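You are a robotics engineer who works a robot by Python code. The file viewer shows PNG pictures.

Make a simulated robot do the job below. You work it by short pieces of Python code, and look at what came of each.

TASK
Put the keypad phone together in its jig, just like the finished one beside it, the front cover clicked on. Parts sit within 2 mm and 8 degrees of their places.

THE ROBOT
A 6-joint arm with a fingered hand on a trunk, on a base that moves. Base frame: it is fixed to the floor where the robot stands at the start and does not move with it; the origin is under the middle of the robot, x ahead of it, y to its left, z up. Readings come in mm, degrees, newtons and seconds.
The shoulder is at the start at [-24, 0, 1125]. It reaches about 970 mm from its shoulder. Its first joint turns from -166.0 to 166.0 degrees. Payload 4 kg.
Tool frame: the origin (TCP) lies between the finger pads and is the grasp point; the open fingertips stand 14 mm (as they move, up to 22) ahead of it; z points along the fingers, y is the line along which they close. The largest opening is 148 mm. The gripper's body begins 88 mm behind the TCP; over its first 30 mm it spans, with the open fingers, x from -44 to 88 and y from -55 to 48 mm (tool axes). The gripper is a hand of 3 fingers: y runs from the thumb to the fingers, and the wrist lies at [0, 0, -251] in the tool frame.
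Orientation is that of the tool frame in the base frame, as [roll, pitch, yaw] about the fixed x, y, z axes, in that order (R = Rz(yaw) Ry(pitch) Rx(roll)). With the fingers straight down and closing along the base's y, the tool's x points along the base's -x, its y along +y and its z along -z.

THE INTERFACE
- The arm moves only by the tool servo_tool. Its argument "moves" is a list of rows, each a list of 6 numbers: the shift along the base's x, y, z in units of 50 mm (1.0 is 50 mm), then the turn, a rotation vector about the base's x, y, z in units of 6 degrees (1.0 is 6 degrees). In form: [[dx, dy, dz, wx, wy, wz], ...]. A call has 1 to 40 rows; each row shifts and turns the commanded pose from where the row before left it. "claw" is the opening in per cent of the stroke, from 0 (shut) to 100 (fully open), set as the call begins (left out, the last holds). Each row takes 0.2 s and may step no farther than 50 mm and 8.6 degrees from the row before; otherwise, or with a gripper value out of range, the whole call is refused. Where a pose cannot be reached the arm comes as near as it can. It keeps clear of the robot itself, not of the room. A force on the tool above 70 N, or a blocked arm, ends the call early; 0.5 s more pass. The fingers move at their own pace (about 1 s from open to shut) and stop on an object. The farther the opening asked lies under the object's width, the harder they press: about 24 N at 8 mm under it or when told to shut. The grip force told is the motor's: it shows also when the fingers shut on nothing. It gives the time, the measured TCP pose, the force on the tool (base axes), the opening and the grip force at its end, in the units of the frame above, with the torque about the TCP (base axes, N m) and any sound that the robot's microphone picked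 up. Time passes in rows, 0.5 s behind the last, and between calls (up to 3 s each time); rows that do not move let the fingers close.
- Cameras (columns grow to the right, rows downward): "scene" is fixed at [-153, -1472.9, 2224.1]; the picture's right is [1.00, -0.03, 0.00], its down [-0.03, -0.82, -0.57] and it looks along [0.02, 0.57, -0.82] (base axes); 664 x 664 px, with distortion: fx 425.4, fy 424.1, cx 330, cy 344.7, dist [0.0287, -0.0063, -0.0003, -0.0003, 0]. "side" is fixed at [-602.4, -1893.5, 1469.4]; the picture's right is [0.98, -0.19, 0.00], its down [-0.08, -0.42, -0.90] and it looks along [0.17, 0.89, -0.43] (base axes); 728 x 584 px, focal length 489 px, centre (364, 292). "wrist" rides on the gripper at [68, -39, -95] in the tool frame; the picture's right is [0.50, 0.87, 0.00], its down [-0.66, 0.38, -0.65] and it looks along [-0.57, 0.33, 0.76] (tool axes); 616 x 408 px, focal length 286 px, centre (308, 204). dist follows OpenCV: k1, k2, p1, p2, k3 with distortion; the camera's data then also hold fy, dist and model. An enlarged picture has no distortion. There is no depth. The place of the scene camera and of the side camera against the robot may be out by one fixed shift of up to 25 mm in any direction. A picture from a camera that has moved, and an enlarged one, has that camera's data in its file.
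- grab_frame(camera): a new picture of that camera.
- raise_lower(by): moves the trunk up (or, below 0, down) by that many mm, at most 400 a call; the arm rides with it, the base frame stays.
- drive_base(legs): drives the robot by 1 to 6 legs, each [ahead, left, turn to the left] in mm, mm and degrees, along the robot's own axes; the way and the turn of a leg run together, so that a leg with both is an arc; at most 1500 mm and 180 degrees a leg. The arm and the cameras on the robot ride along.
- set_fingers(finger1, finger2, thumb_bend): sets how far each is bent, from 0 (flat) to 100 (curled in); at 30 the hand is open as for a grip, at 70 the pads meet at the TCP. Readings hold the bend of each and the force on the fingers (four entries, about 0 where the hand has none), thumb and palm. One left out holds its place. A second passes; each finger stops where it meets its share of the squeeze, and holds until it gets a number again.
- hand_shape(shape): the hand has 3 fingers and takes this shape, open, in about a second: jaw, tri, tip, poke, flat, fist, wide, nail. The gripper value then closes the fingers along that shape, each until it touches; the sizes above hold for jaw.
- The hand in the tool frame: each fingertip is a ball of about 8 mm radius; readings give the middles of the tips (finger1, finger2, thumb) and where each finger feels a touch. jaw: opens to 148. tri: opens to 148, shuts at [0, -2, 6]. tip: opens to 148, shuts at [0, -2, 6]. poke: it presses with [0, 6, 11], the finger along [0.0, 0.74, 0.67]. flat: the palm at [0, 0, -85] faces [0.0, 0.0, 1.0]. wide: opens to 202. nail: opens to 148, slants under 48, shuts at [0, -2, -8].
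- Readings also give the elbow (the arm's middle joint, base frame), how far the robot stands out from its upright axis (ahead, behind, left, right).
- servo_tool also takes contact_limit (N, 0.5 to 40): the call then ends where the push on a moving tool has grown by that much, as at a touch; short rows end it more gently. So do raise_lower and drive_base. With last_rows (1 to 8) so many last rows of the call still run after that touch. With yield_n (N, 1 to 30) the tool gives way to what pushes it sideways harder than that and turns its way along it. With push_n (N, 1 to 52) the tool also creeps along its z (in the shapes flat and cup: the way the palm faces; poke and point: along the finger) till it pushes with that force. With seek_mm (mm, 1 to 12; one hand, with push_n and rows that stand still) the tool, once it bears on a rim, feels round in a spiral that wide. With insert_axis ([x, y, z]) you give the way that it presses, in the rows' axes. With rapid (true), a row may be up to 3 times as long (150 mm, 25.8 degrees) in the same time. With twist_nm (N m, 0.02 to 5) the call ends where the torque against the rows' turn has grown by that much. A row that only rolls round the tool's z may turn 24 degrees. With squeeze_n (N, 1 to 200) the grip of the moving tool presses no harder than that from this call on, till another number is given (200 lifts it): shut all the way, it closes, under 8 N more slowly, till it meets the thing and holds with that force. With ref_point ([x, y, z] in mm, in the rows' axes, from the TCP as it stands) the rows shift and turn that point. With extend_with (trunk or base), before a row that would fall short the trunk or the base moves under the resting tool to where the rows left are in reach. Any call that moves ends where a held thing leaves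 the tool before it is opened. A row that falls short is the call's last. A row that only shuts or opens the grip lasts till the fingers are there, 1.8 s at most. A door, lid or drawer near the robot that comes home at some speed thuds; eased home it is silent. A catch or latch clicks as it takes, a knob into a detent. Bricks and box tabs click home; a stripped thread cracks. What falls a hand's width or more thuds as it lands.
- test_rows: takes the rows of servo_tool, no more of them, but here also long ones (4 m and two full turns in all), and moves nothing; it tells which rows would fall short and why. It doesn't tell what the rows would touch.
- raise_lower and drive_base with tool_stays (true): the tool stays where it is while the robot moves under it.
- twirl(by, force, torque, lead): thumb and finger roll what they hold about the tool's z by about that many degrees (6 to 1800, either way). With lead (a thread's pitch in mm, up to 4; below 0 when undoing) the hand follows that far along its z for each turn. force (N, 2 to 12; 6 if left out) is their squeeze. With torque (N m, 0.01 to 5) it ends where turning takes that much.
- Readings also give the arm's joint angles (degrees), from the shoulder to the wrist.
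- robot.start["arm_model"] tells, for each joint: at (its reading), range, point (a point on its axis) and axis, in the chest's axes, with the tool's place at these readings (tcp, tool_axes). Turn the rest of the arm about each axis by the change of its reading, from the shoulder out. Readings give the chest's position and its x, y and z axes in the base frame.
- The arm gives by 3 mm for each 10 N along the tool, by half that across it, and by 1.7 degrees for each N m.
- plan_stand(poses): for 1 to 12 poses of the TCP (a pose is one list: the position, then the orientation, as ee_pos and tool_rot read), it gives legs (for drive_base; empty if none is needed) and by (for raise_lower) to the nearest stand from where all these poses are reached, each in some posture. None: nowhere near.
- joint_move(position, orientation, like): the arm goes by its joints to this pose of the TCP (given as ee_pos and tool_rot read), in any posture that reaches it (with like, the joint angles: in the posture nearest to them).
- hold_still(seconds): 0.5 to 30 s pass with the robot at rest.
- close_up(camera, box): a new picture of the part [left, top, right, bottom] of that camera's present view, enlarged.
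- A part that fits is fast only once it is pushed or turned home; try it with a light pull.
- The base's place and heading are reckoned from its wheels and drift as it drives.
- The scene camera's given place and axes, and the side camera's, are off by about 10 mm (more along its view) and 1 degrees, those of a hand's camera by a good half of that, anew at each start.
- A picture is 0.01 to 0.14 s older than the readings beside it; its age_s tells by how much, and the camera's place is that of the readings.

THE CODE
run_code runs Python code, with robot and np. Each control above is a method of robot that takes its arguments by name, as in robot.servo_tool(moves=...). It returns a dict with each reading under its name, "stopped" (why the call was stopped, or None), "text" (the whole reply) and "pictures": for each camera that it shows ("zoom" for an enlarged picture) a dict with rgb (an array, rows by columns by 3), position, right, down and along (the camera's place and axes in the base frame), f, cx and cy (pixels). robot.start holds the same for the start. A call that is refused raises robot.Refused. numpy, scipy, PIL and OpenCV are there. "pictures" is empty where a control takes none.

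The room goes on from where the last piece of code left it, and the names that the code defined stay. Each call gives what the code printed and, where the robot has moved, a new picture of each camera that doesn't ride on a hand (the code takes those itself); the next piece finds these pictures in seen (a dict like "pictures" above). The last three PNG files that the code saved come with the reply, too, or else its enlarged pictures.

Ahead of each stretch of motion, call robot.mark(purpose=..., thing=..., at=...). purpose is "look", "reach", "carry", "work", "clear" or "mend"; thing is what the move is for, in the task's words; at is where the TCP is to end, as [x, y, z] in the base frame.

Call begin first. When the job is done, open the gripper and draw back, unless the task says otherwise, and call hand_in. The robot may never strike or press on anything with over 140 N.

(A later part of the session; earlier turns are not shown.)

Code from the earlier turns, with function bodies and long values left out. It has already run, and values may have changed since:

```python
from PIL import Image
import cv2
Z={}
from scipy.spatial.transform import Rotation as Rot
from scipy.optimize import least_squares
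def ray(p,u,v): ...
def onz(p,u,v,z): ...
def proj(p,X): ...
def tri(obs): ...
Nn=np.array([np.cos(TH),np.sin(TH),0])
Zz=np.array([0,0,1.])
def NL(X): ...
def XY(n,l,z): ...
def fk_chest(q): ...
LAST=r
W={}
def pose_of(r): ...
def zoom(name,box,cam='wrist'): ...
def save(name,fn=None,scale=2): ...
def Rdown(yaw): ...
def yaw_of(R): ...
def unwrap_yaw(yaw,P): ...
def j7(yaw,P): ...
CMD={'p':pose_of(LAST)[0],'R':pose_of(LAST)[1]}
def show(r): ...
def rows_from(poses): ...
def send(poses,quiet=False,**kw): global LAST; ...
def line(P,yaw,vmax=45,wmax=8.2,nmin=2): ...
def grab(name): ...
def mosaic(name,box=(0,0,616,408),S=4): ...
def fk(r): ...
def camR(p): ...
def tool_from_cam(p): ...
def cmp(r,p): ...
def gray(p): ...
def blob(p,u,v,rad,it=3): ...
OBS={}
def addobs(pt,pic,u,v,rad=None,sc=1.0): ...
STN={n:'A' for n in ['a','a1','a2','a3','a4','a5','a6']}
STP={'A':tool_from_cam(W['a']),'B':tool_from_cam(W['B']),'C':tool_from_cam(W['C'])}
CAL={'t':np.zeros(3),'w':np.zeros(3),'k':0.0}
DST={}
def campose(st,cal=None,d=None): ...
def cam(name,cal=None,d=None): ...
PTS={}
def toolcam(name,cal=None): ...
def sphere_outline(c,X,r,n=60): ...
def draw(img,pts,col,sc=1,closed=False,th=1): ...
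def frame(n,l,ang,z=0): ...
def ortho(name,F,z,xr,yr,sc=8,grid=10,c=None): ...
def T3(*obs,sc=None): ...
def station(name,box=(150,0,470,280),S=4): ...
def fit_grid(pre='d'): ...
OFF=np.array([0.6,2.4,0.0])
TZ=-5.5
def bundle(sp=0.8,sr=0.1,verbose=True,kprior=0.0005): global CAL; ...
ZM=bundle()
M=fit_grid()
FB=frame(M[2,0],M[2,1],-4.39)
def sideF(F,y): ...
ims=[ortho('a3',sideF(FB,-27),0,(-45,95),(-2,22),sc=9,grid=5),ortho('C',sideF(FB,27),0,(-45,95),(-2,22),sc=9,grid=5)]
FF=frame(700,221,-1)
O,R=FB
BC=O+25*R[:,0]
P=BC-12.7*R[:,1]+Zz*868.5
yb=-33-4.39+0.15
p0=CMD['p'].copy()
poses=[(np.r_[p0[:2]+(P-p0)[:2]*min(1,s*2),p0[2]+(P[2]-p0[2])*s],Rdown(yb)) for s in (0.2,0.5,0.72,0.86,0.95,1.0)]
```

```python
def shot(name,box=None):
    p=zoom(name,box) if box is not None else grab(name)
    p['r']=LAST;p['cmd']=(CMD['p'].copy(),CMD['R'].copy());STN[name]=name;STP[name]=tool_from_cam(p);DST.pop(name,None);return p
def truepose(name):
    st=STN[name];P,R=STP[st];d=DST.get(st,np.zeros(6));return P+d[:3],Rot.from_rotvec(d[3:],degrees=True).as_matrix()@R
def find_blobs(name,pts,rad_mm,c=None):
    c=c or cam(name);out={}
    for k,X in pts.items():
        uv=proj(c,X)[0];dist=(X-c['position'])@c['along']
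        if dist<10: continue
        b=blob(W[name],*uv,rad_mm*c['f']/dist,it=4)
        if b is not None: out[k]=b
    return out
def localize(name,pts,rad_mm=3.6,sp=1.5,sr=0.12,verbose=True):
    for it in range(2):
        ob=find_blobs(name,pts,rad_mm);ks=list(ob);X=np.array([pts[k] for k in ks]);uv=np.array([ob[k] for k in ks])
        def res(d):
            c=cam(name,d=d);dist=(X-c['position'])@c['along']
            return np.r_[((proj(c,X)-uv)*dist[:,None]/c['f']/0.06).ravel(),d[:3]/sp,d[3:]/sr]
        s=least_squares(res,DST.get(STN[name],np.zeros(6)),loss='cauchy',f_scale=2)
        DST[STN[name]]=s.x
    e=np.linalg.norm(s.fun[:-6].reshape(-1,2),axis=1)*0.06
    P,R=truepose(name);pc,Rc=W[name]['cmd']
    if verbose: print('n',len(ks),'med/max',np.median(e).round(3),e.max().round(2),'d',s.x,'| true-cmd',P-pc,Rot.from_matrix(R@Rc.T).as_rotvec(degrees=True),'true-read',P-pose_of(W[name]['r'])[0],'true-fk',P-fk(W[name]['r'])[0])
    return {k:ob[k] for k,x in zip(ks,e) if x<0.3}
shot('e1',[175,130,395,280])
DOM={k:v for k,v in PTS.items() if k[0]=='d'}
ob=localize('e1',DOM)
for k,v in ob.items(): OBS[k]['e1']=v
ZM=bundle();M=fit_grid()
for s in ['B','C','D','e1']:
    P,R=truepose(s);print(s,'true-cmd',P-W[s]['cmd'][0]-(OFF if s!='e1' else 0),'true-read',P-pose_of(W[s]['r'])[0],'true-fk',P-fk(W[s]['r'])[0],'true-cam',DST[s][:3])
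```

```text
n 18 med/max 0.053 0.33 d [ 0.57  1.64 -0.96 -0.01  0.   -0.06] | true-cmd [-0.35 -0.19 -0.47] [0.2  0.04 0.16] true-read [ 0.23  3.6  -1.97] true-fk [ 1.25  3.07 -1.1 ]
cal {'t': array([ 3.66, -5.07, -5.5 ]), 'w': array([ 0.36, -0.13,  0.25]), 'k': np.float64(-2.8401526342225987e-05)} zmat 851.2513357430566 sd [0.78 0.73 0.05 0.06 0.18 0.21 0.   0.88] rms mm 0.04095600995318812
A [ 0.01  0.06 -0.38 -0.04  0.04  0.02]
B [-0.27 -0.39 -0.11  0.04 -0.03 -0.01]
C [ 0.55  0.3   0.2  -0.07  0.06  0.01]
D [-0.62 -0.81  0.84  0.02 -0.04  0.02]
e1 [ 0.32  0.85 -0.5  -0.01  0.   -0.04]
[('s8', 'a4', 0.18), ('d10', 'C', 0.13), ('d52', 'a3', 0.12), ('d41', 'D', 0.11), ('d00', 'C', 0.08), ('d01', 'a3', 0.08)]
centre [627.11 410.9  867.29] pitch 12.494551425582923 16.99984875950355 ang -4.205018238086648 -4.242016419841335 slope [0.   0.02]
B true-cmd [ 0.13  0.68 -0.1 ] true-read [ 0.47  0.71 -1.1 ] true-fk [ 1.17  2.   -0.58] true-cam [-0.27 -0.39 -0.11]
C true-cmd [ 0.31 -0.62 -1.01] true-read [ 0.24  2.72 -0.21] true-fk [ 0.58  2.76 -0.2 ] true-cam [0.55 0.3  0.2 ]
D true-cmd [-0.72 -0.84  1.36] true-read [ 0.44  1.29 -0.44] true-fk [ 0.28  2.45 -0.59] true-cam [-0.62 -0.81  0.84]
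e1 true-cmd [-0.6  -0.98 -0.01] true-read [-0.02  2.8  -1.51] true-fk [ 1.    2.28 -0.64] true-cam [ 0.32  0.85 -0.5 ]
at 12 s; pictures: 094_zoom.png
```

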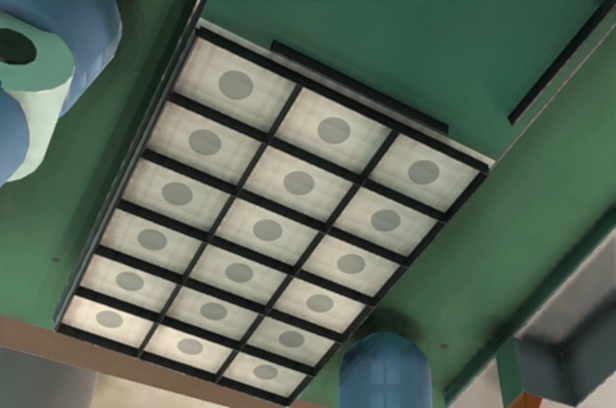

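```python
def still(n=1): return [(CMD['p'].copy(),CMD['R'].copy())]*n
r=send(still(1),claw=0,squeeze_n=12)
print(r['fingertips'],r['bend']);print(r['text'])
shot('f1',[175,130,395,280]);grab('f');save('f')
```

```text
t 13.0 stop None pos [761.6, -25.6, 870.1] NL [652.67 393.33 870.1 ] rot [-179.9, 0.1, -37.0] F [-0.5, -0.4, 1.2] M [0.0, 0.01, -0.01] gap 70.9 gf 0.2 ff [0.6, 0.4, 0.0, 0.0, 0.7, 0.0]
   err [-0.78 -3.89  1.6 ] [0.14 0.02 0.24] rows 1
[[33.5, 21.0, 6.6], [-34.8, 19.6, 6.9], [0.3, -48.8, 5.2]] [53.0, 53.0, 48.0]
t: 13.0
ee_pos: [761.6, -25.6, 870.1]
tool_rot: [-179.9, 0.1, -37.0]
contact_force: [-0.5, -0.4, 1.2]
mean force: [-0.04, 0.03, -0.02]
moment: [0.0, 0.01, -0.01]
finger_gap: 70.9
gripper_force: 0.2
shape: jaw
bend: [53.0, 53.0, 48.0]
finger forces: [0.6, 0.4, 0.0, 0.0, 0.7, 0.0]
fingertips: [[33.5, 21.0, 6.6], [-34.8, 19.6, 6.9], [0.3, -48.8, 5.2]]
touch: [[33.1, 13.5, 6.5], [-34.1, 13.2, 6.0], [0.0, -41.1, 5.1]]
joint angles: [3.0, 25.9, 0.0, 121.4, 1.2, 25.2, 122.7]
elbow: [581.1, -11.8, 1416.7]
joints allow a turn about the tool's z of: [50.0, -290.0]
trunk travel left (down, up): [-275.0, 42.0]
robot x, y, heading: [371.2, -3.5, 0.0]
stands out: [503.0, 278.0, 357.0, 260.0]
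chest position: [312.7, -2.1, 1129.4]
chest axes: [[0.9912, -0.0038, -0.1322], [0.0039, 1.0, 0.0], [0.1322, -0.0005, 0.9912]]
at 13 s; pictures: scene, side, f.png
```

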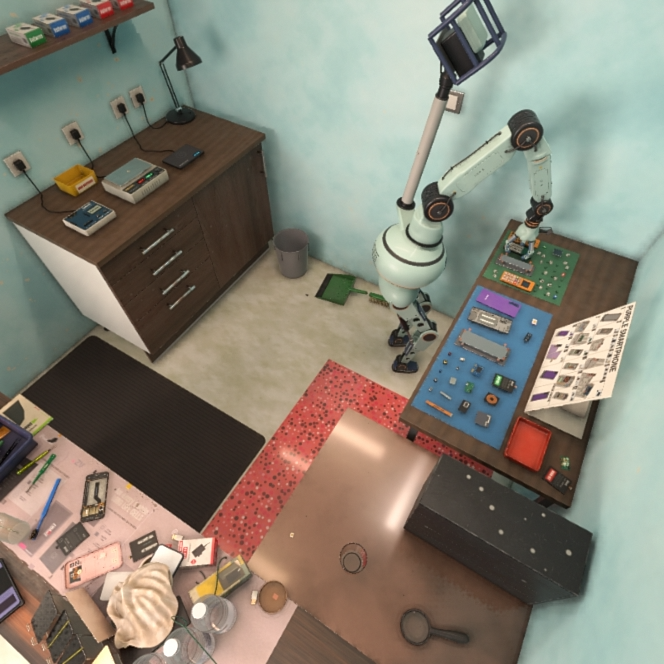

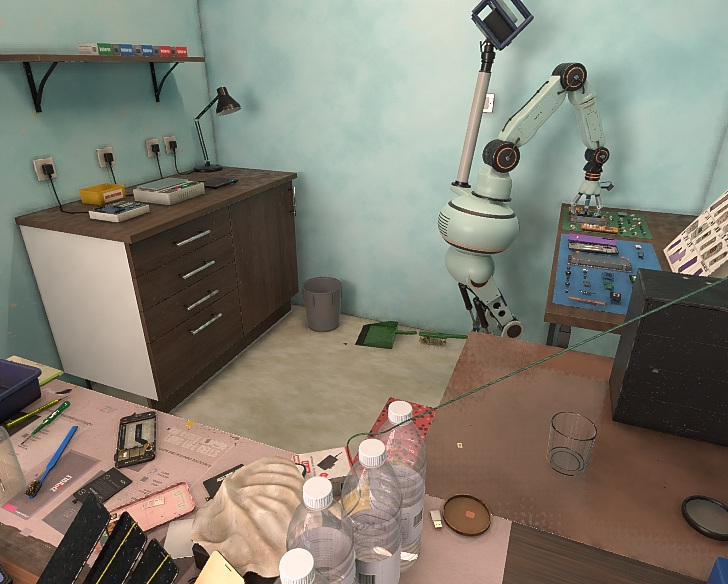

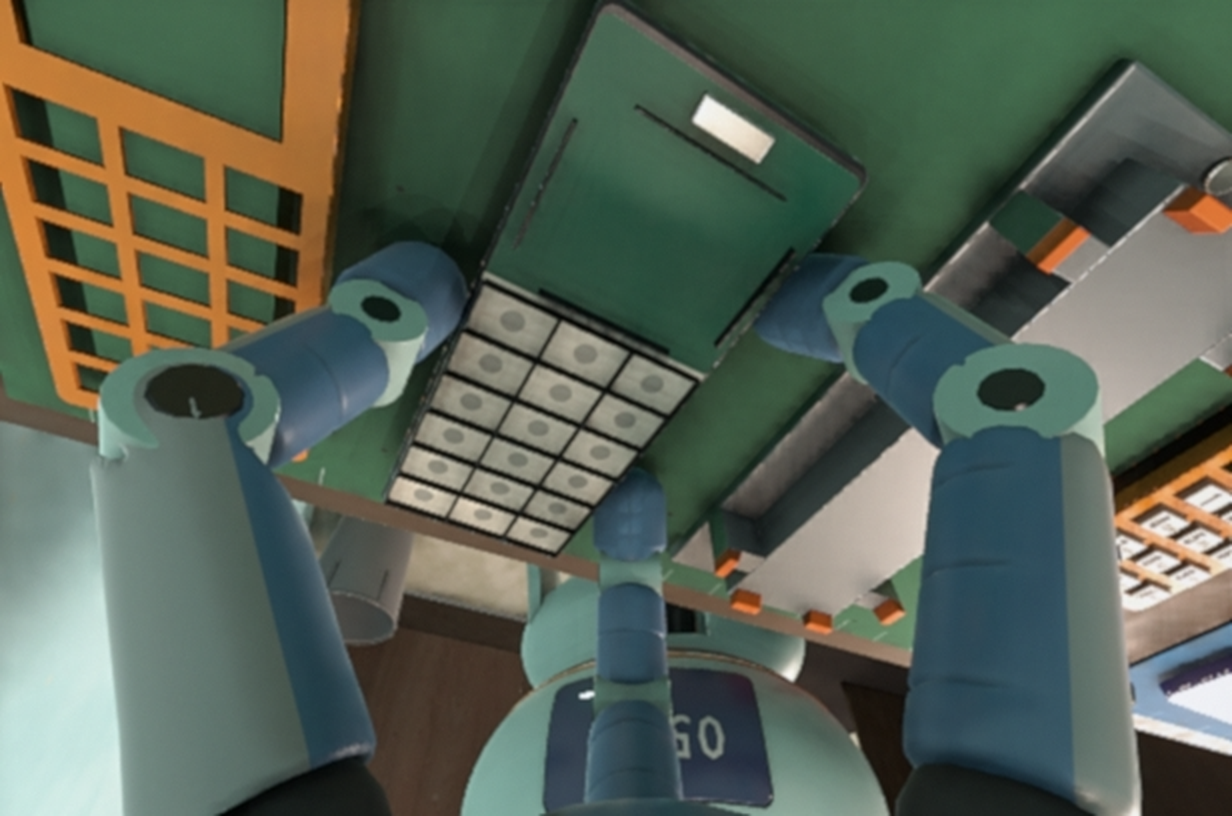

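```python
r=send(still(3))
print(r['fingertips'],r['bend'],r.get('touch'))
```

```text
t 14.1 stop None pos [761.7, -25.5, 870.0] NL [652.7  393.47 870.  ] rot [-179.9, 0.1, -37.0] F [-0.1, 0.7, 0.1] M [-0.02, -0.05, -0.02] gap 63.0 gf 12.1 ff [5.1, 8.8, 0.0, 0.0, 13.9, 0.1]
   err [-0.68 -3.79  1.5 ] [0.14 0.02 0.24] rows 3
[[23.0, 16.8, 3.4], [-20.2, 17.9, 4.4], [0.1, -46.9, 6.7]] [59.0, 60.0, 48.0] [[23.1, 11.5, 4.2], [-21.3, 12.4, 3.4], [0.0, -42.3, 5.6]]
at 14 s; pictures: scene, side
```

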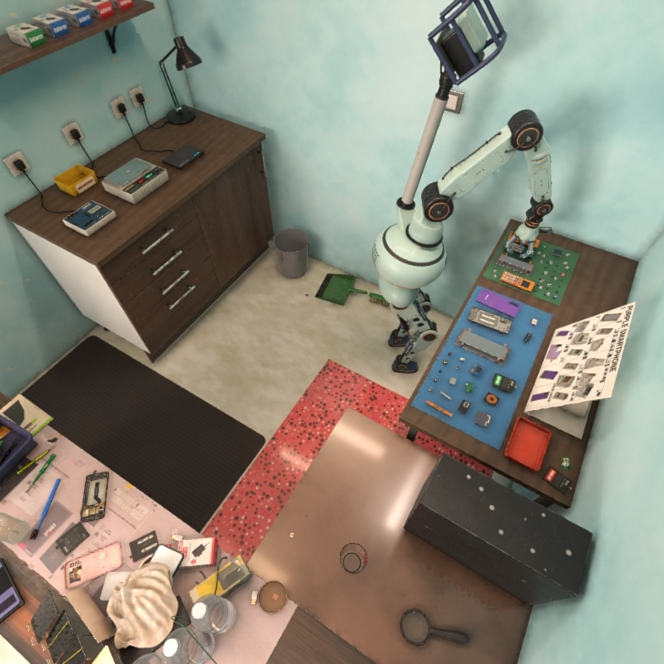

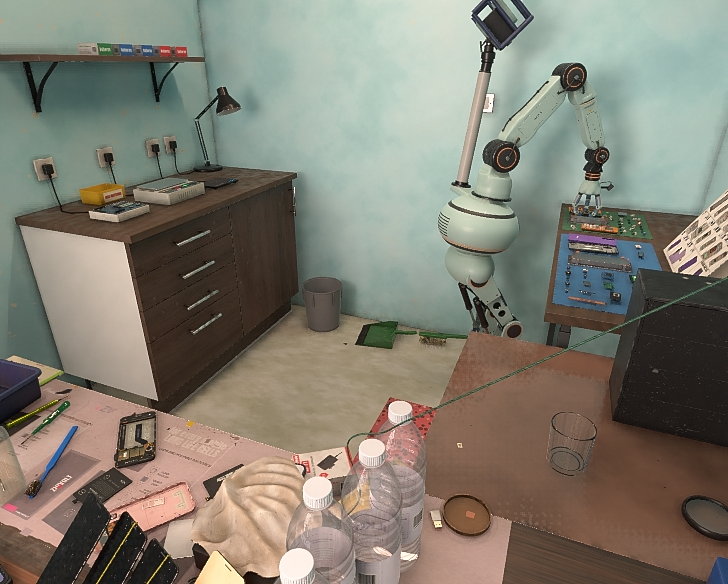

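```python
GRID={f'd{i}{j}':np.array([25*0+(2.5-i)*12.5-25,(1-j)*17.0,0]) for i in range(6) for j in range(3)}  # body frame: centre of body, z=0 at the dome sheet
def body_in_tool(name,guess,keys=None,verbose=True):
    c=toolcam(name);t,Rb=guess
    for it in range(3):
        pts={k:t+Rb@v for k,v in GRID.items() if keys is None or k in keys}
        ob=find_blobs(name,pts,3.6,c);ks=list(ob);G=np.array([GRID[k] for k in ks]);uv=np.array([ob[k] for k in ks])
        def res(x):
            X=t+x[:3]+G@(Rot.from_rotvec(x[3:],degrees=True).as_matrix()@Rb).T
            return ((proj(c,X)-uv)*((X-c['position'])@c['along'])[:,None]/c['f']/0.06).ravel()
        s=least_squares(res,np.zeros(6),loss='cauchy',f_scale=2)
        t=t+s.x[:3];Rb=Rot.from_rotvec(s.x[3:],degrees=True).as_matrix()@Rb
    e=np.linalg.norm(s.fun.reshape(-1,2),axis=1)*0.06
    if verbose: print('body in tool',t,Rot.from_matrix(Rb@np.diag([1,-1,-1.])).as_rotvec(degrees=True),'n',len(ks),np.median(e).round(3),e.max().round(2))
    return t,Rb
g0=(np.array([0,-13.5,1.2]),np.diag([1,-1,-1.]))
body_in_tool('e1',g0);body_in_tool('f1',g0)
shot('g1',[175,130,395,280]);BIT=body_in_tool('g1',g0)
FJ=frame(660,320,0)
Image.fromarray(np.vstack([ortho(n,FJ,ZM+19.7,(-75,85),(-42,32),sc=7,grid=5) for n in ['C','B','D']])).save('o2.png')
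```

```text
body in tool [ -0.23 -13.2    1.31] [-0.14  0.19  0.14] n 18 0.032 0.3
body in tool [ -0.15 -14.04   1.33] [-0.12  0.2  -0.62] n 18 0.023 0.53
body in tool [  1.74 -15.32   0.65] [-1.8  -0.13 -1.83] n 18 0.048 0.58
at 14 s; pictures: o2.png
```

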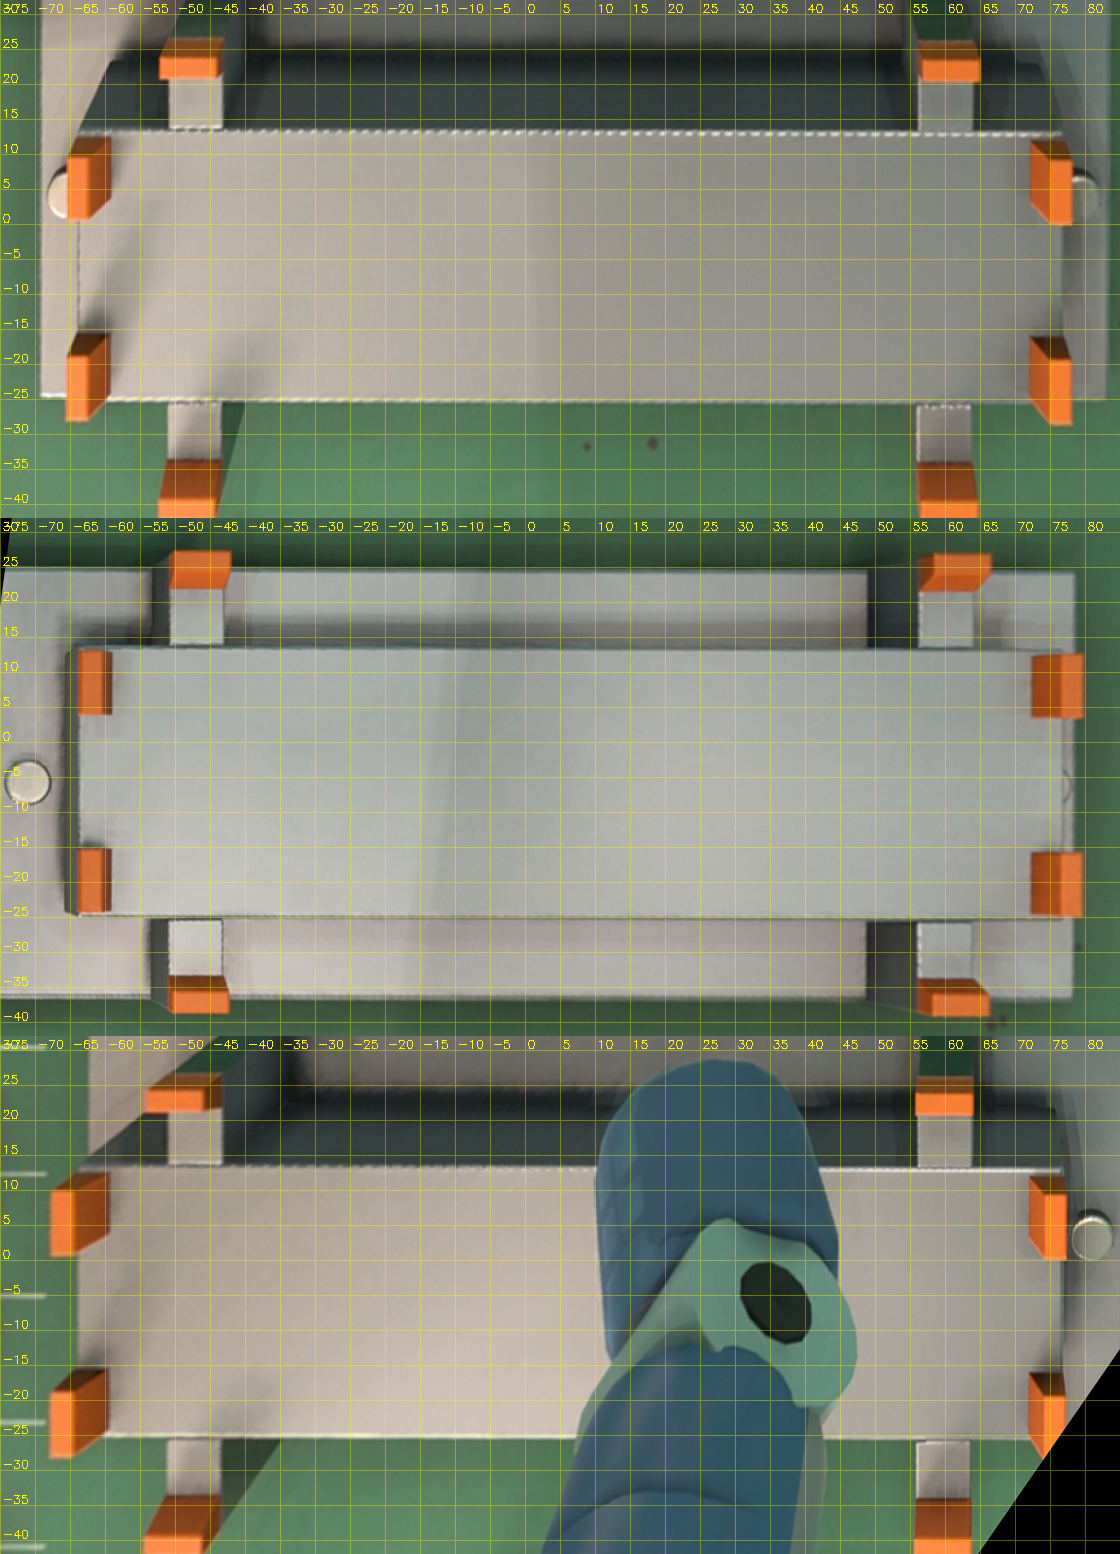

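```python
FJ=frame(666.5,314.1,-0.24)
ZJ=ZM+20
def tool_for(Fobj,inhand):
    O,R=Fobj;t,Rb=inhand;Rt=R@Rb.T;return O-Rt@t,Rt
def path(way,vmax=40,wmax=8.0,amax=14,rnd=0.35):
    """rows along waypoints [(P,R)], corners rounded, eased at both ends"""
    way=[(CMD['p'],CMD['R'])]+list(way)
    Ps=np.array([w[0] for w in way],float)
    ys=[unwrap_yaw(yaw_of(w[1]),w[0]) for w in way]
    tl=[Rot.from_matrix(Rdown(y).T@w[1]).as_rotvec(degrees=True) for y,w in zip(ys,way)]
    V=np.c_[Ps,np.array(ys)*vmax/wmax,np.array(tl)*vmax/wmax]
    pts=[V[0]]
    for i in range(1,len(V)-1):
        la=np.linalg.norm(V[i]-V[i-1]);lb=np.linalg.norm(V[i+1]-V[i]);rr=min(rnd*la,rnd*lb,25)
        a=V[i]+(V[i-1]-V[i])*rr/la;b=V[i]+(V[i+1]-V[i])*rr/lb
        for t in np.linspace(0,1,9): pts.append((1-t)**2*a+2*t*(1-t)*V[i]+t*t*b)
    pts.append(V[-1]);pts=np.array(pts)
    dd=np.diff(pts,axis=0);seg=np.maximum(np.linalg.norm(dd[:,:3],axis=1),np.linalg.norm(dd[:,3:],axis=1))+1e-9
    S=np.r_[0,np.cumsum(seg)];L=S[-1]
    n=1
    while True:
        k=np.arange(n);v=np.minimum(np.minimum(amax*(k+0.6),amax*(n-k-0.4)),vmax)
        if v.sum()>=L: break
        n+=1
    s=np.cumsum(v)/v.sum()*L
    out=[]
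    for si in s:
        x=np.array([np.interp(si,S,pts[:,c]) for c in range(7)])
        out.append((x[:3],Rdown(x[3]*wmax/vmax)@Rot.from_rotvec(x[4:]*wmax/vmax,degrees=True).as_matrix()))
    out[-1]=(np.array(way[-1][0],float),way[-1][1])
    return out
Pt,Rt=tool_for((FJ[0]+Zz*(ZJ+8),FJ[1]),BIT)
robot.mark(purpose='carry',thing='phone body into the jig',at=Pt.tolist())
p0=CMD['p'].copy()
r=send(path([(np.r_[p0[:2],905],CMD['R']),(np.r_[Pt[:2],905],Rt),(Pt+Zz*13,Rt)],vmax=25,amax=8))
print(r['fingertips'])
q=station('G',(60,0,560,340),S=3);cmp(LAST,q);save('G',scale=1)
BIT=body_in_tool('G',BIT)
```

```text
t 16.3 stop None pos [718.1, -113.3, 893.0] NL [663.96 296.08 893.  ] rot [-178.2, -0.1, -35.1] F [1.2, 0.6, -1.1] M [-0.02, 0.03, 0.01] gap 63.6 gf 12.3 ff [6.7, 10.0, 0.1, 0.0, 16.7, 0.0]
   err [-1.71 -2.17  0.59] [ 0.    0.   -0.03] rows 9
[[25.7, 15.7, 3.9], [-21.9, 15.9, 4.7], [-0.1, -49.0, 5.8]]
   read [ 718.1 -113.3  893. ] [ 0.    0.   -0.03]
   fk [ 717.71 -114.26  892.81] [-0.06  0.01 -0.01]
   cam [ 719.2  -112.76  891.74] [-0.11 -0.18 -0.02]
   cmd [ 719.81 -111.13  892.41] [0. 0. 0.]
body in tool [  1.65 -17.16   1.13] [-1.68  0.34 -1.79] n 18 0.036 3.66
at 16 s; pictures: scene, side, G.png
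```

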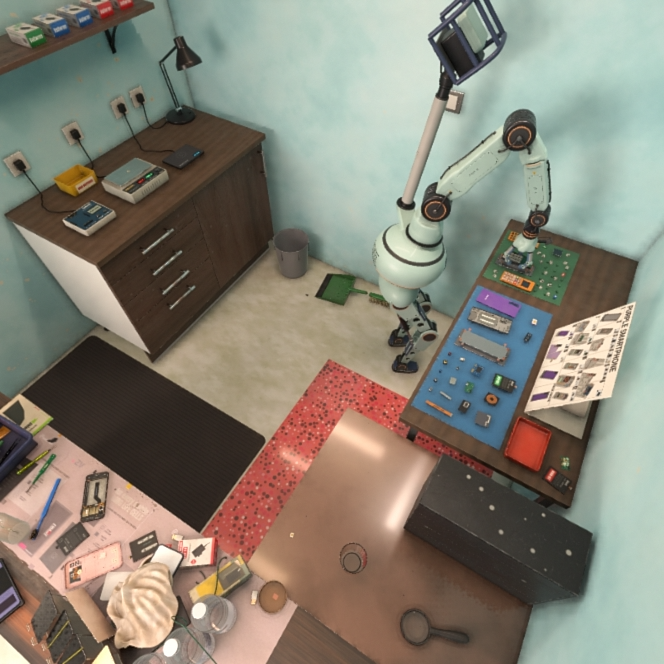

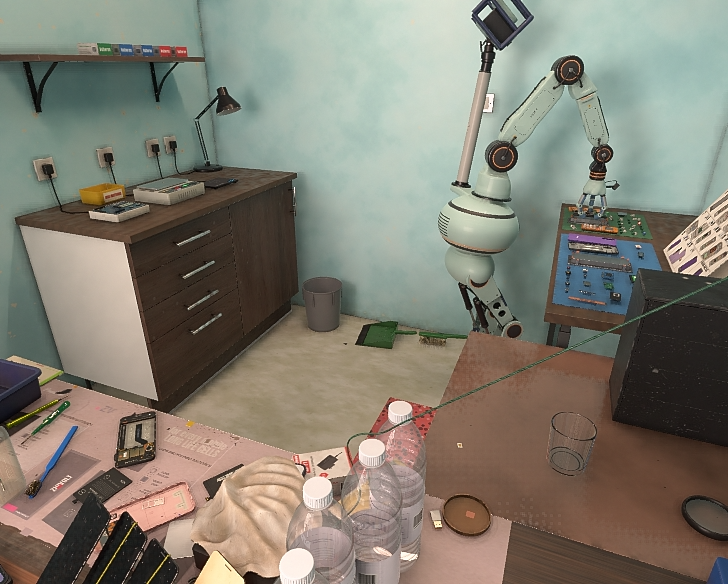

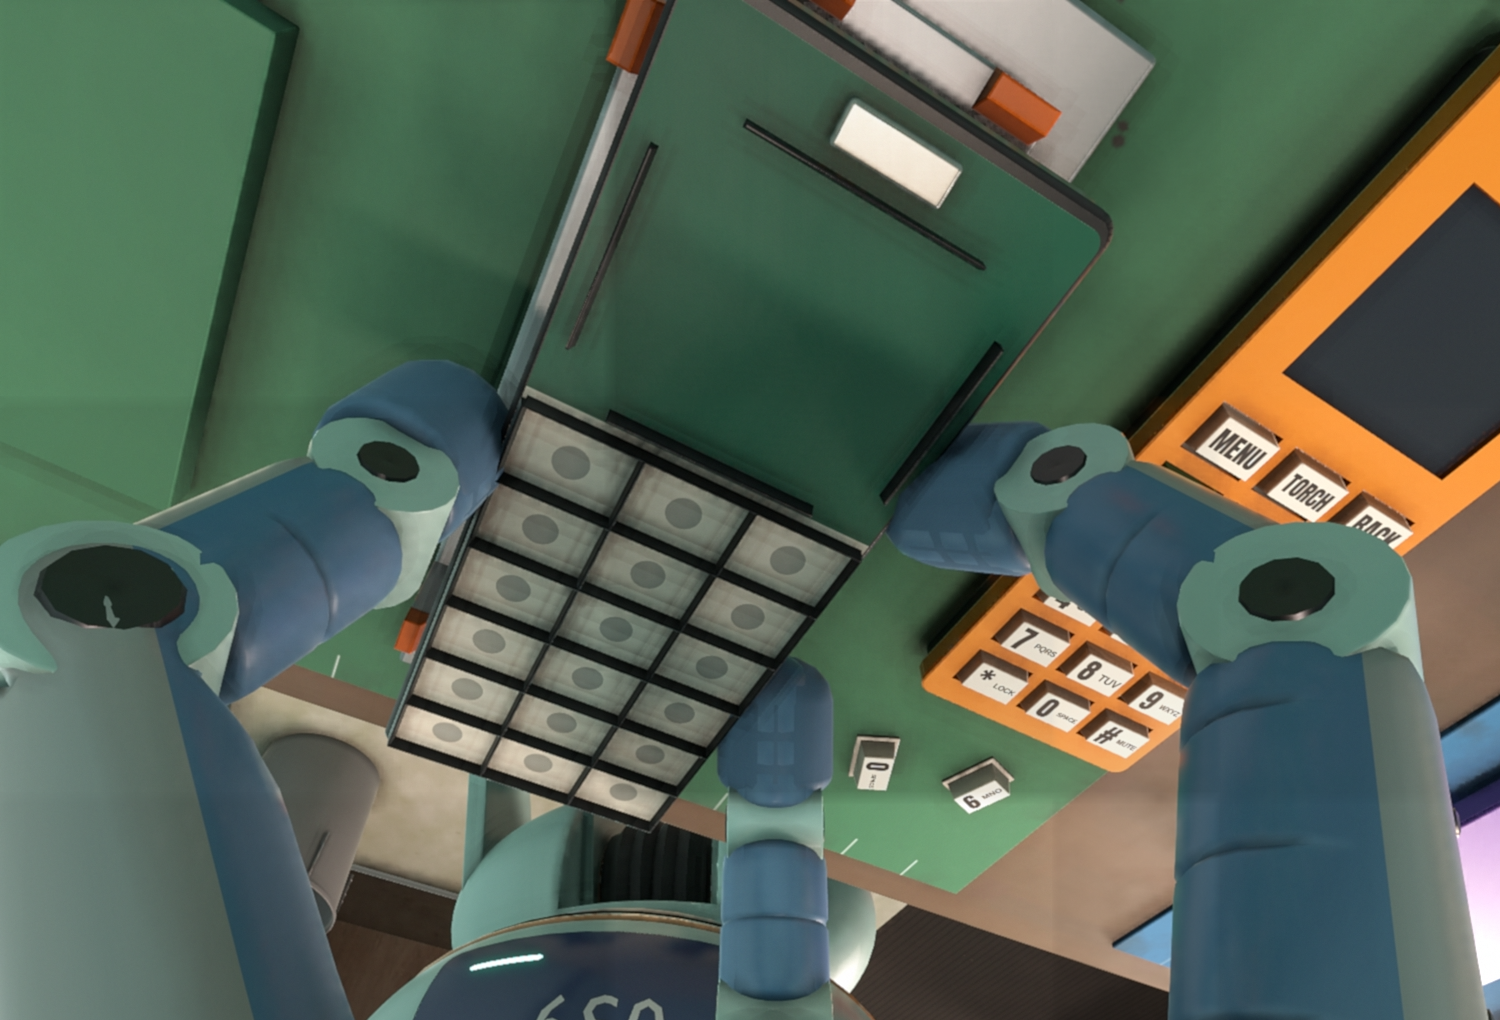

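```python
def corner(pic,u,v,win=5):
    g=cv2.GaussianBlur(gray(W[pic]),(0,0),0.7)
    c=cv2.cornerSubPix(g,np.array([[[u-.5,v-.5]]],np.float32),(win,win),(-1,-1),(3,40,0.01))[0,0]+0.5
    return (float(c[0]),float(c[1])) if np.hypot(c[0]-u,c[1]-v)<3 else (u,v)
def addc(pt,*obs):
    for n,u,v in obs:
        s={'B':.8,'C':.8}.get(n,2 if n[0]=='a' else 1)
        OBS.setdefault(pt,{})[n]=corner(n,u/s,v/s,4 if n[0]=='a' else 6)
addc('fwA',('G',1283,372),('C',670,962),('a6',488,631),('B',461,608))
addc('fwB',('G',1474,184),('C',767,974),('a6',308,712),('B',481,692))
addc('fwC',('G',1441,478),('C',651,1039),('a6',390,409),('B',333,619))
addc('jbFR',('G',1155,62),('a2',39,411),('B',618,640))
addc('smatNR',('G',958,893),('C',191,1004),('D',1215,834))
addobs('s20','G',1122,128,rad=8);addobs('s21','G',1118,141,rad=8);addobs('s20','a4',1124,268,sc=2);addobs('s21','a4',1119,274,sc=2)
ZM=bundle();M=fit_grid()
Pg,Rg=truepose('G');print('true-cmd',Pg-CMD['p'])
Ob=Pg+Rg@BIT[0];Rb=Rg@BIT[1]
print('body in jig frame',FJ[1].T@(Ob-FJ[0])-[0,0,ZM+28],Rot.from_matrix(FJ[1].T@Rb).as_rotvec(degrees=True))
```

```text
cal {'t': array([ 3.63, -5.32, -5.5 ]), 'w': array([ 0.39, -0.1 ,  0.23]), 'k': np.float64(-3.501608543707144e-05)} zmat 850.730073579483 sd [0.65 0.63 0.05 0.05 0.16 0.18 0.   0.76] rms mm 0.1941376310844036
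A [ 0.    0.02 -0.26 -0.04  0.02  0.02]
B [-0.3  -0.41 -0.21  0.04 -0.06 -0.02]
C [ 0.71  0.28  0.07 -0.07  0.1  -0.01]
D [-0.77 -0.85  0.64  0.03 -0.03  0.01]
G [ 0.15  0.13  0.52 -0.05 -0.07  0.03]
e1 [ 0.2   0.81 -0.77 -0.01  0.01 -0.05]
[('s20', 'a4', 1.76), ('s21', 'a4', 1.42), ('jbFR', 'B', 0.39), ('s8', 'a4', 0.19), ('d52', 'a3', 0.13), ('d10', 'C', 0.13)]
centre [626.93 410.97 866.79] pitch 12.512090613427945 17.02589426074233 ang -4.182573800756023 -4.222323098791421 slope [0.01 0.03]
true-cmd [-0.46 -1.51 -0.15]
body in jig frame [ 0.41  0.35 12.96] [ 0.11 -0.77 -0.03]
at 16 s; pictures: none, as the robot has not moved
```

```python
OBS.pop('s20');OBS.pop('s21');ZM=bundle(verbose=False);ZJ=ZM+20;print(ZM)
def correct_to(name,Pdes,Rdes):
    """command that brings the true pose (as seen in picture name) to the wanted one"""
    Ptr,Rtr=truepose(name);pc,Rc=W[name]['cmd']
    return pc+(Pdes-Ptr),Rdes@Rtr.T@Rc
Pt,Rt=tool_for((FJ[0]+Zz*(ZJ+8),FJ[1]),BIT)
Pc,Rc=correct_to('G',Pt,Rt);print(Pc-CMD['p'])
poses=[(Pc+Zz*h,Rc) for h in (10,7,4.5,2.5,1,0,-0.7)]
r=send(poses+[poses[-1]]*2)
print(r['fingertips'],r.get('mean force'))
shot('h1',[175,130,395,280]);BIT=body_in_tool('h1',BIT);grab('f');save('f')
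zoom('h2',[558,195,618,243],'side');save('h2',scale=1.5)
```

```text
850.7175567370493
[ -0.52  -0.08 -12.92]
t 18.2 stop None pos [718.4, -113.3, 880.7] NL [664.21 296.25 880.7 ] rot [-178.3, 0.6, -35.1] F [0.7, 0.2, 0.6] M [-0.01, 0.01, 0.02] gap 64.0 gf 12.2 ff [6.3, 10.2, 0.0, 0.0, 16.8, 0.1]
   err [-0.89 -2.09  1.91] [-0.01 -0.07 -0.05] rows 9
[[25.7, 15.7, 3.9], [-21.9, 15.9, 4.7], [-0.1, -49.0, 5.8]] [0.18, 0.11, 0.86]
body in tool [  1.78 -17.45   1.07] [-1.7   0.69 -1.94] n 18 0.047 0.72
at 18 s; pictures: scene, side, f.png, h2.png
```

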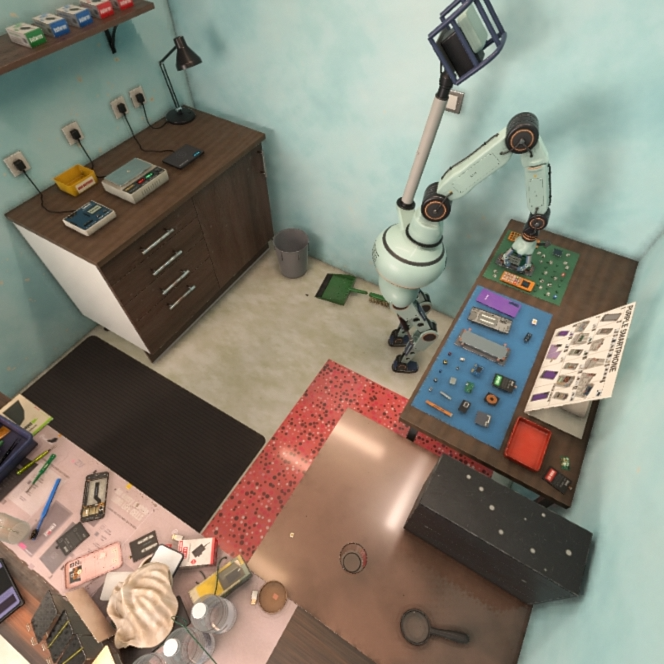

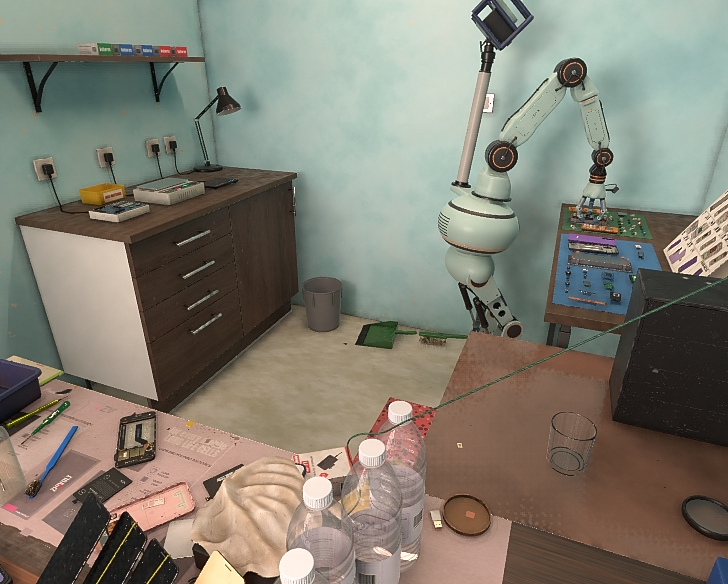

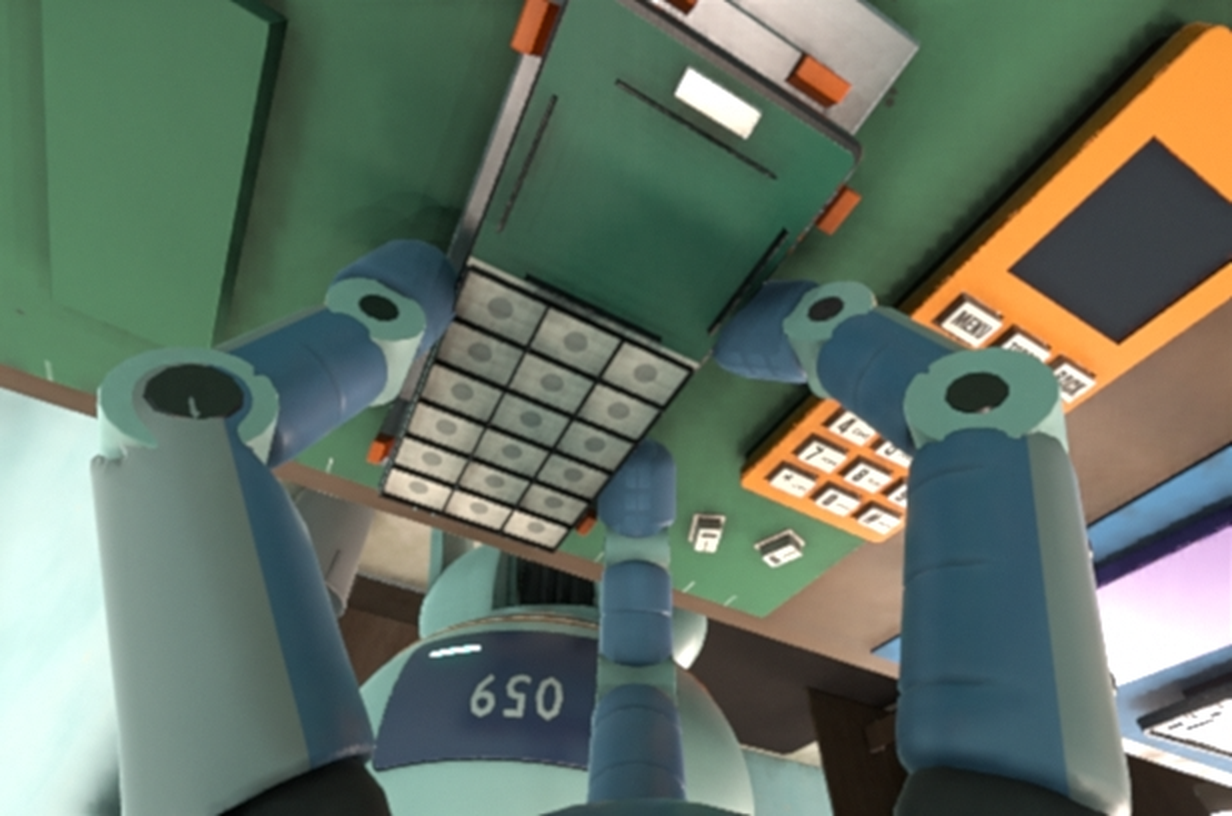

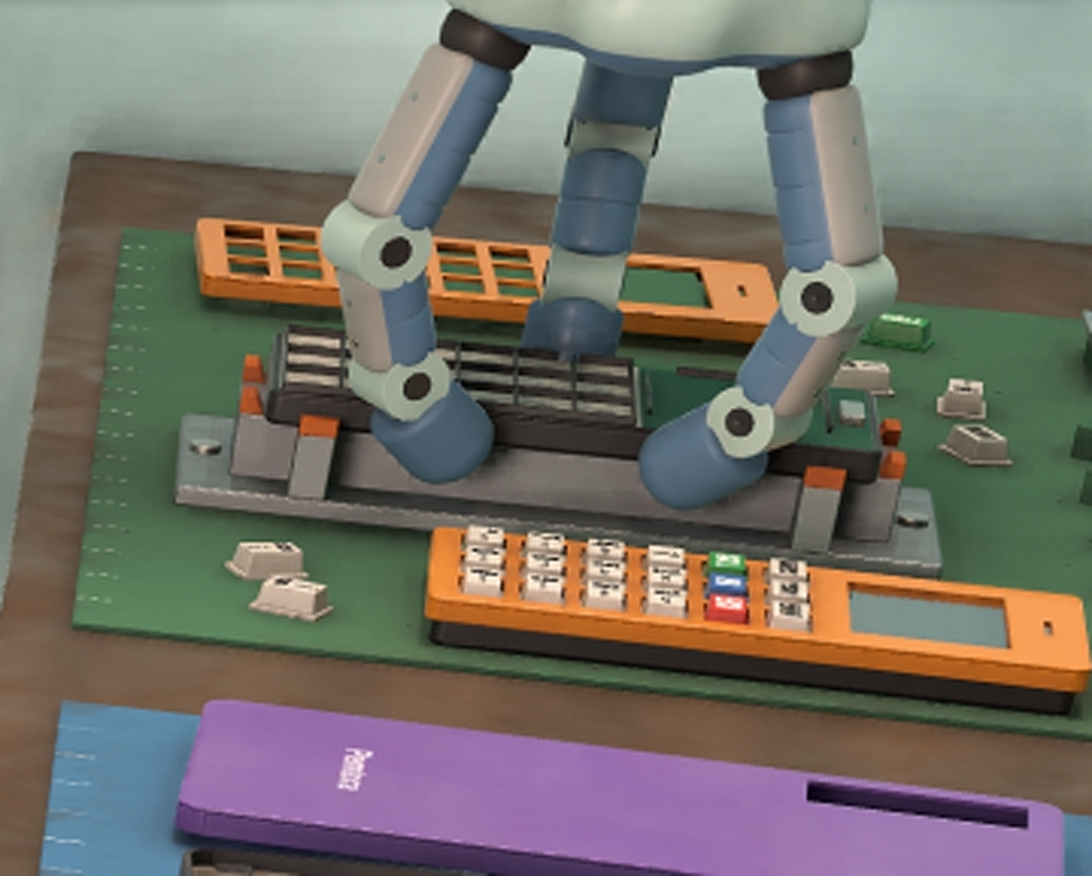

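```python
robot.mark(purpose='clear',thing='phone body',at=(CMD['p']+Zz*45).tolist())
p0=CMD['p'].copy();R0=CMD['R'].copy()
r=send(still(3)+[(p0+Zz*h,R0) for h in (3,10,22)]+[(p0+Zz*36+Nn*4,Rdown(-35)),(p0+Zz*45+Nn*10,Rdown(-33))],claw=63)
print(r['fingertips'])
q=station('H',(60,0,560,340),S=3);cmp(LAST,q);save('H',scale=1)
```

```text
t 21.1 stop None pos [726.6, -119.2, 923.2] NL [674.3  295.77 923.2 ] rot [-179.9, 0.1, -33.1] F [-0.1, 0.7, 0.1] M [0.01, 0.03, 0.04] gap 94.3 gf 0.0 ff [0.0, 0.0, 0.1, 0.0, 0.1, 0.1]
   err [-1.08 -2.55 -0.59] [ 0.14  0.03 -0.1 ] rows 8
[[47.4, 26.6, 6.3], [-47.4, 27.0, 5.9], [-1.2, -55.5, 5.7]]
   read [ 726.6 -119.2  923.2] [ 0.14  0.03 -0.1 ]
   fk [ 726.38 -119.5   924.25] [ 0.08  0.08 -0.13]
   cam [ 728.18 -117.09  925.08] [ 0.08 -0.02 -0.18]
   cmd [ 727.68 -116.65  923.79] [0. 0. 0.]
at 21 s; pictures: scene, side, H.png
```

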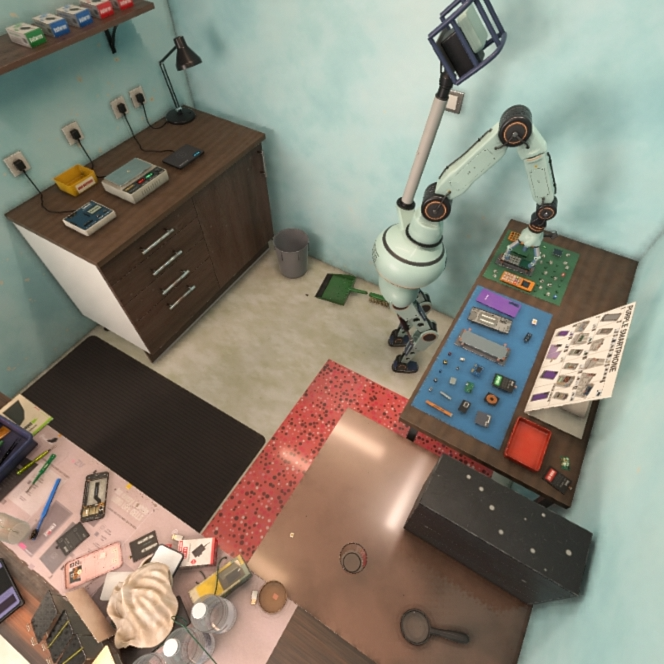

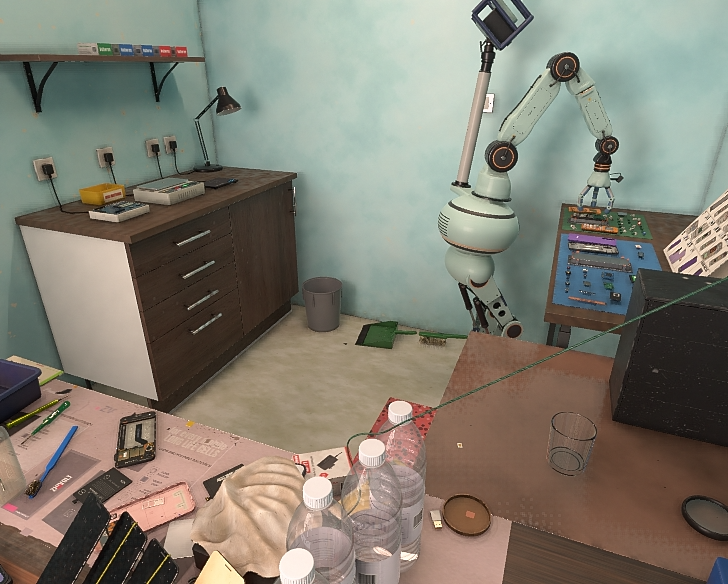

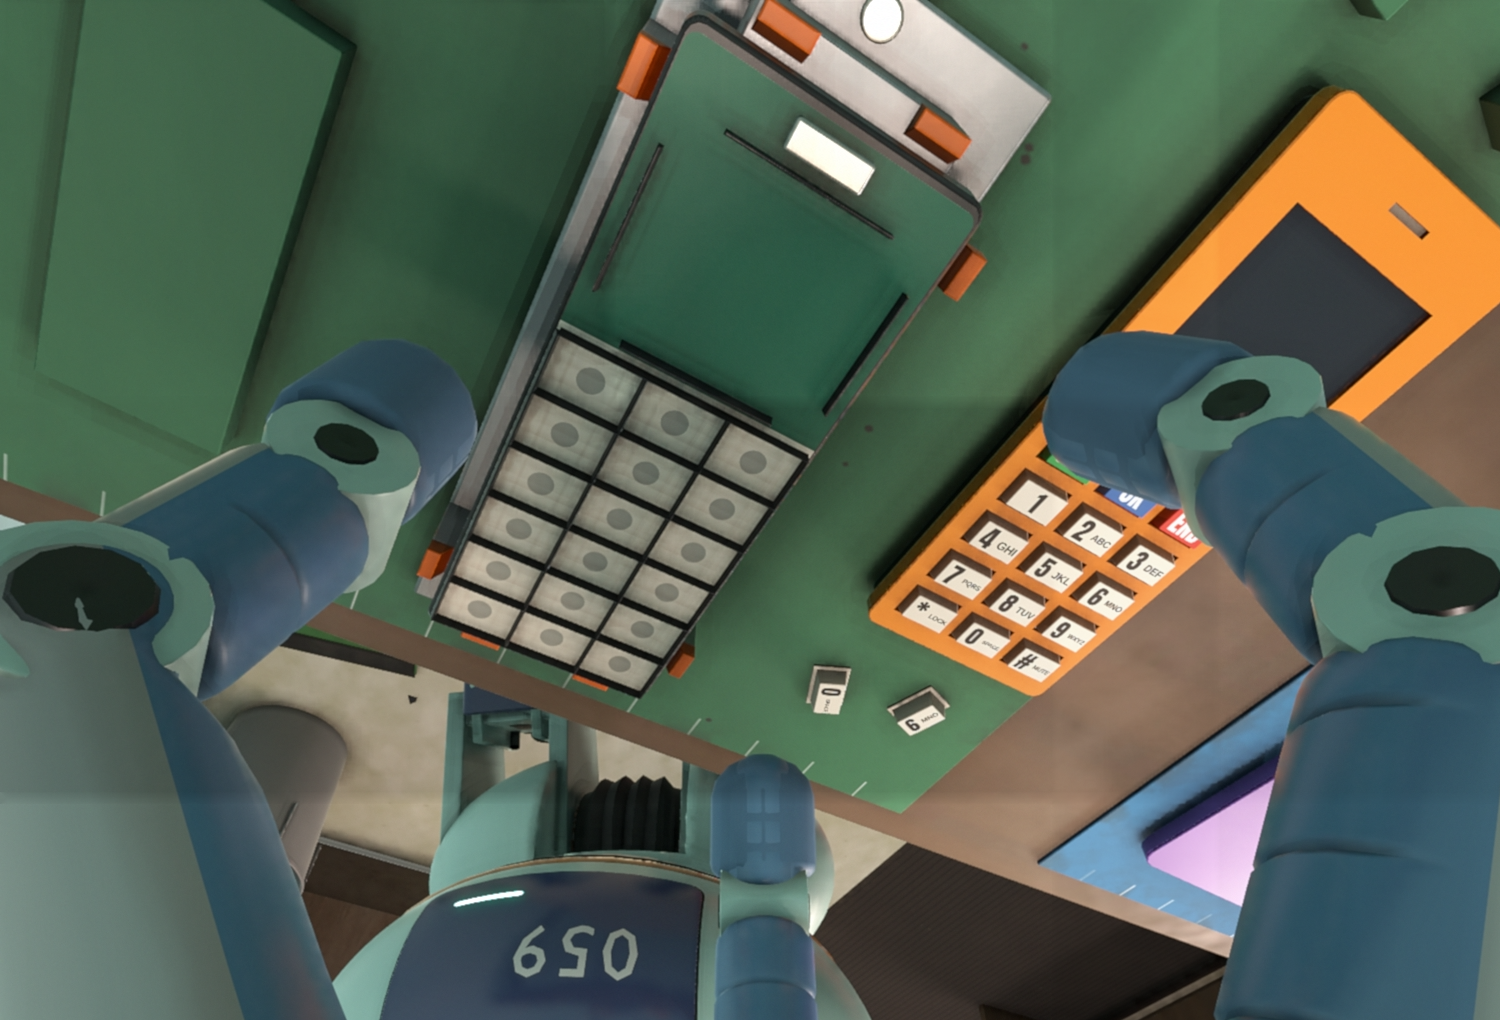

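```python
addc('fwB',('H',1298,204));addc('fwD',('H',1432,316),('a6',203,499),('B',357,704),('C',741,1048));addc('jbFR',('H',1051,98));addc('smatNR',('H',903,813))
addobs('s13','H',868,428,rad=8);addobs('s14','H',845,464,rad=7);addobs('s15','H',709,720,rad=6)
addobs('s20','H',1028,147,rad=7);addobs('s21','H',1026,160,rad=7);addobs('s20','G',1122,128,rad=7);addobs('s21','G',1118,141,rad=7)
OBS['jbFR'].pop('B')
ZM=bundle();ZJ=ZM+20
Ph,Rh=truepose('H');print('true-cmd',Ph-CMD['p'])
g=(Rh.T@(FJ[0]+Zz*(ZJ+8)-Ph),Rh.T@FJ[1])
t,Rb=body_in_tool('H',g)
Ob=Ph+Rh@t;Rb=Rh@Rb
print('body in jig frame',FJ[1].T@(Ob-FJ[0])-[0,0,ZM+28],Rot.from_matrix(FJ[1].T@Rb).as_rotvec(degrees=True))
FP=frame(*NL(Ob)[:2],yaw_of(Rb)+33,Ob[2])
Image.fromarray(np.vstack([ortho('H',FP,0,(-75,75),(-35,35),sc=8,grid=5),ortho('H',FP,-8,(-75,75),(-35,35),sc=8,grid=5)])).save('o2.png')
```

```text
cal {'t': array([ 3.7 , -5.02, -5.5 ]), 'w': array([ 0.36, -0.13,  0.27]), 'k': np.float64(5.331189115441783e-05)} zmat 851.3306337199301 sd [0.6  0.59 0.05 0.05 0.15 0.18 0.   0.71] rms mm 0.0923653080614568
A [ 0.03  0.08 -0.4  -0.03  0.04  0.03]
B [-0.29 -0.45 -0.08  0.05 -0.02  0.01]
C [ 0.6   0.4   0.2  -0.08  0.12 -0.  ]
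D [-0.59 -0.65  0.93  0.   -0.03  0.05]
G [ 0.16  0.23  0.74 -0.05 -0.03  0.05]
H [-0.24 -0.52 -0.92  0.03  0.01 -0.13]
e1 [ 0.33  0.98 -0.42 -0.01  0.01 -0.03]
[('fwD', 'B', 0.87), ('smatNR', 'H', 0.37), ('fwD', 'a6', 0.22), ('s8', 'a4', 0.19), ('smatNR', 'C', 0.15), ('fwD', 'C', 0.14)]
true-cmd [ 0.26 -0.96  0.36]
body in tool [ -8.63 -16.53  45.11] [-0.15  0.01 -0.03] n 18 0.04 0.22
body in jig frame [-0.53  0.38 -0.25] [-0.04  0.04 -0.04]
at 21 s; pictures: o2.png
```

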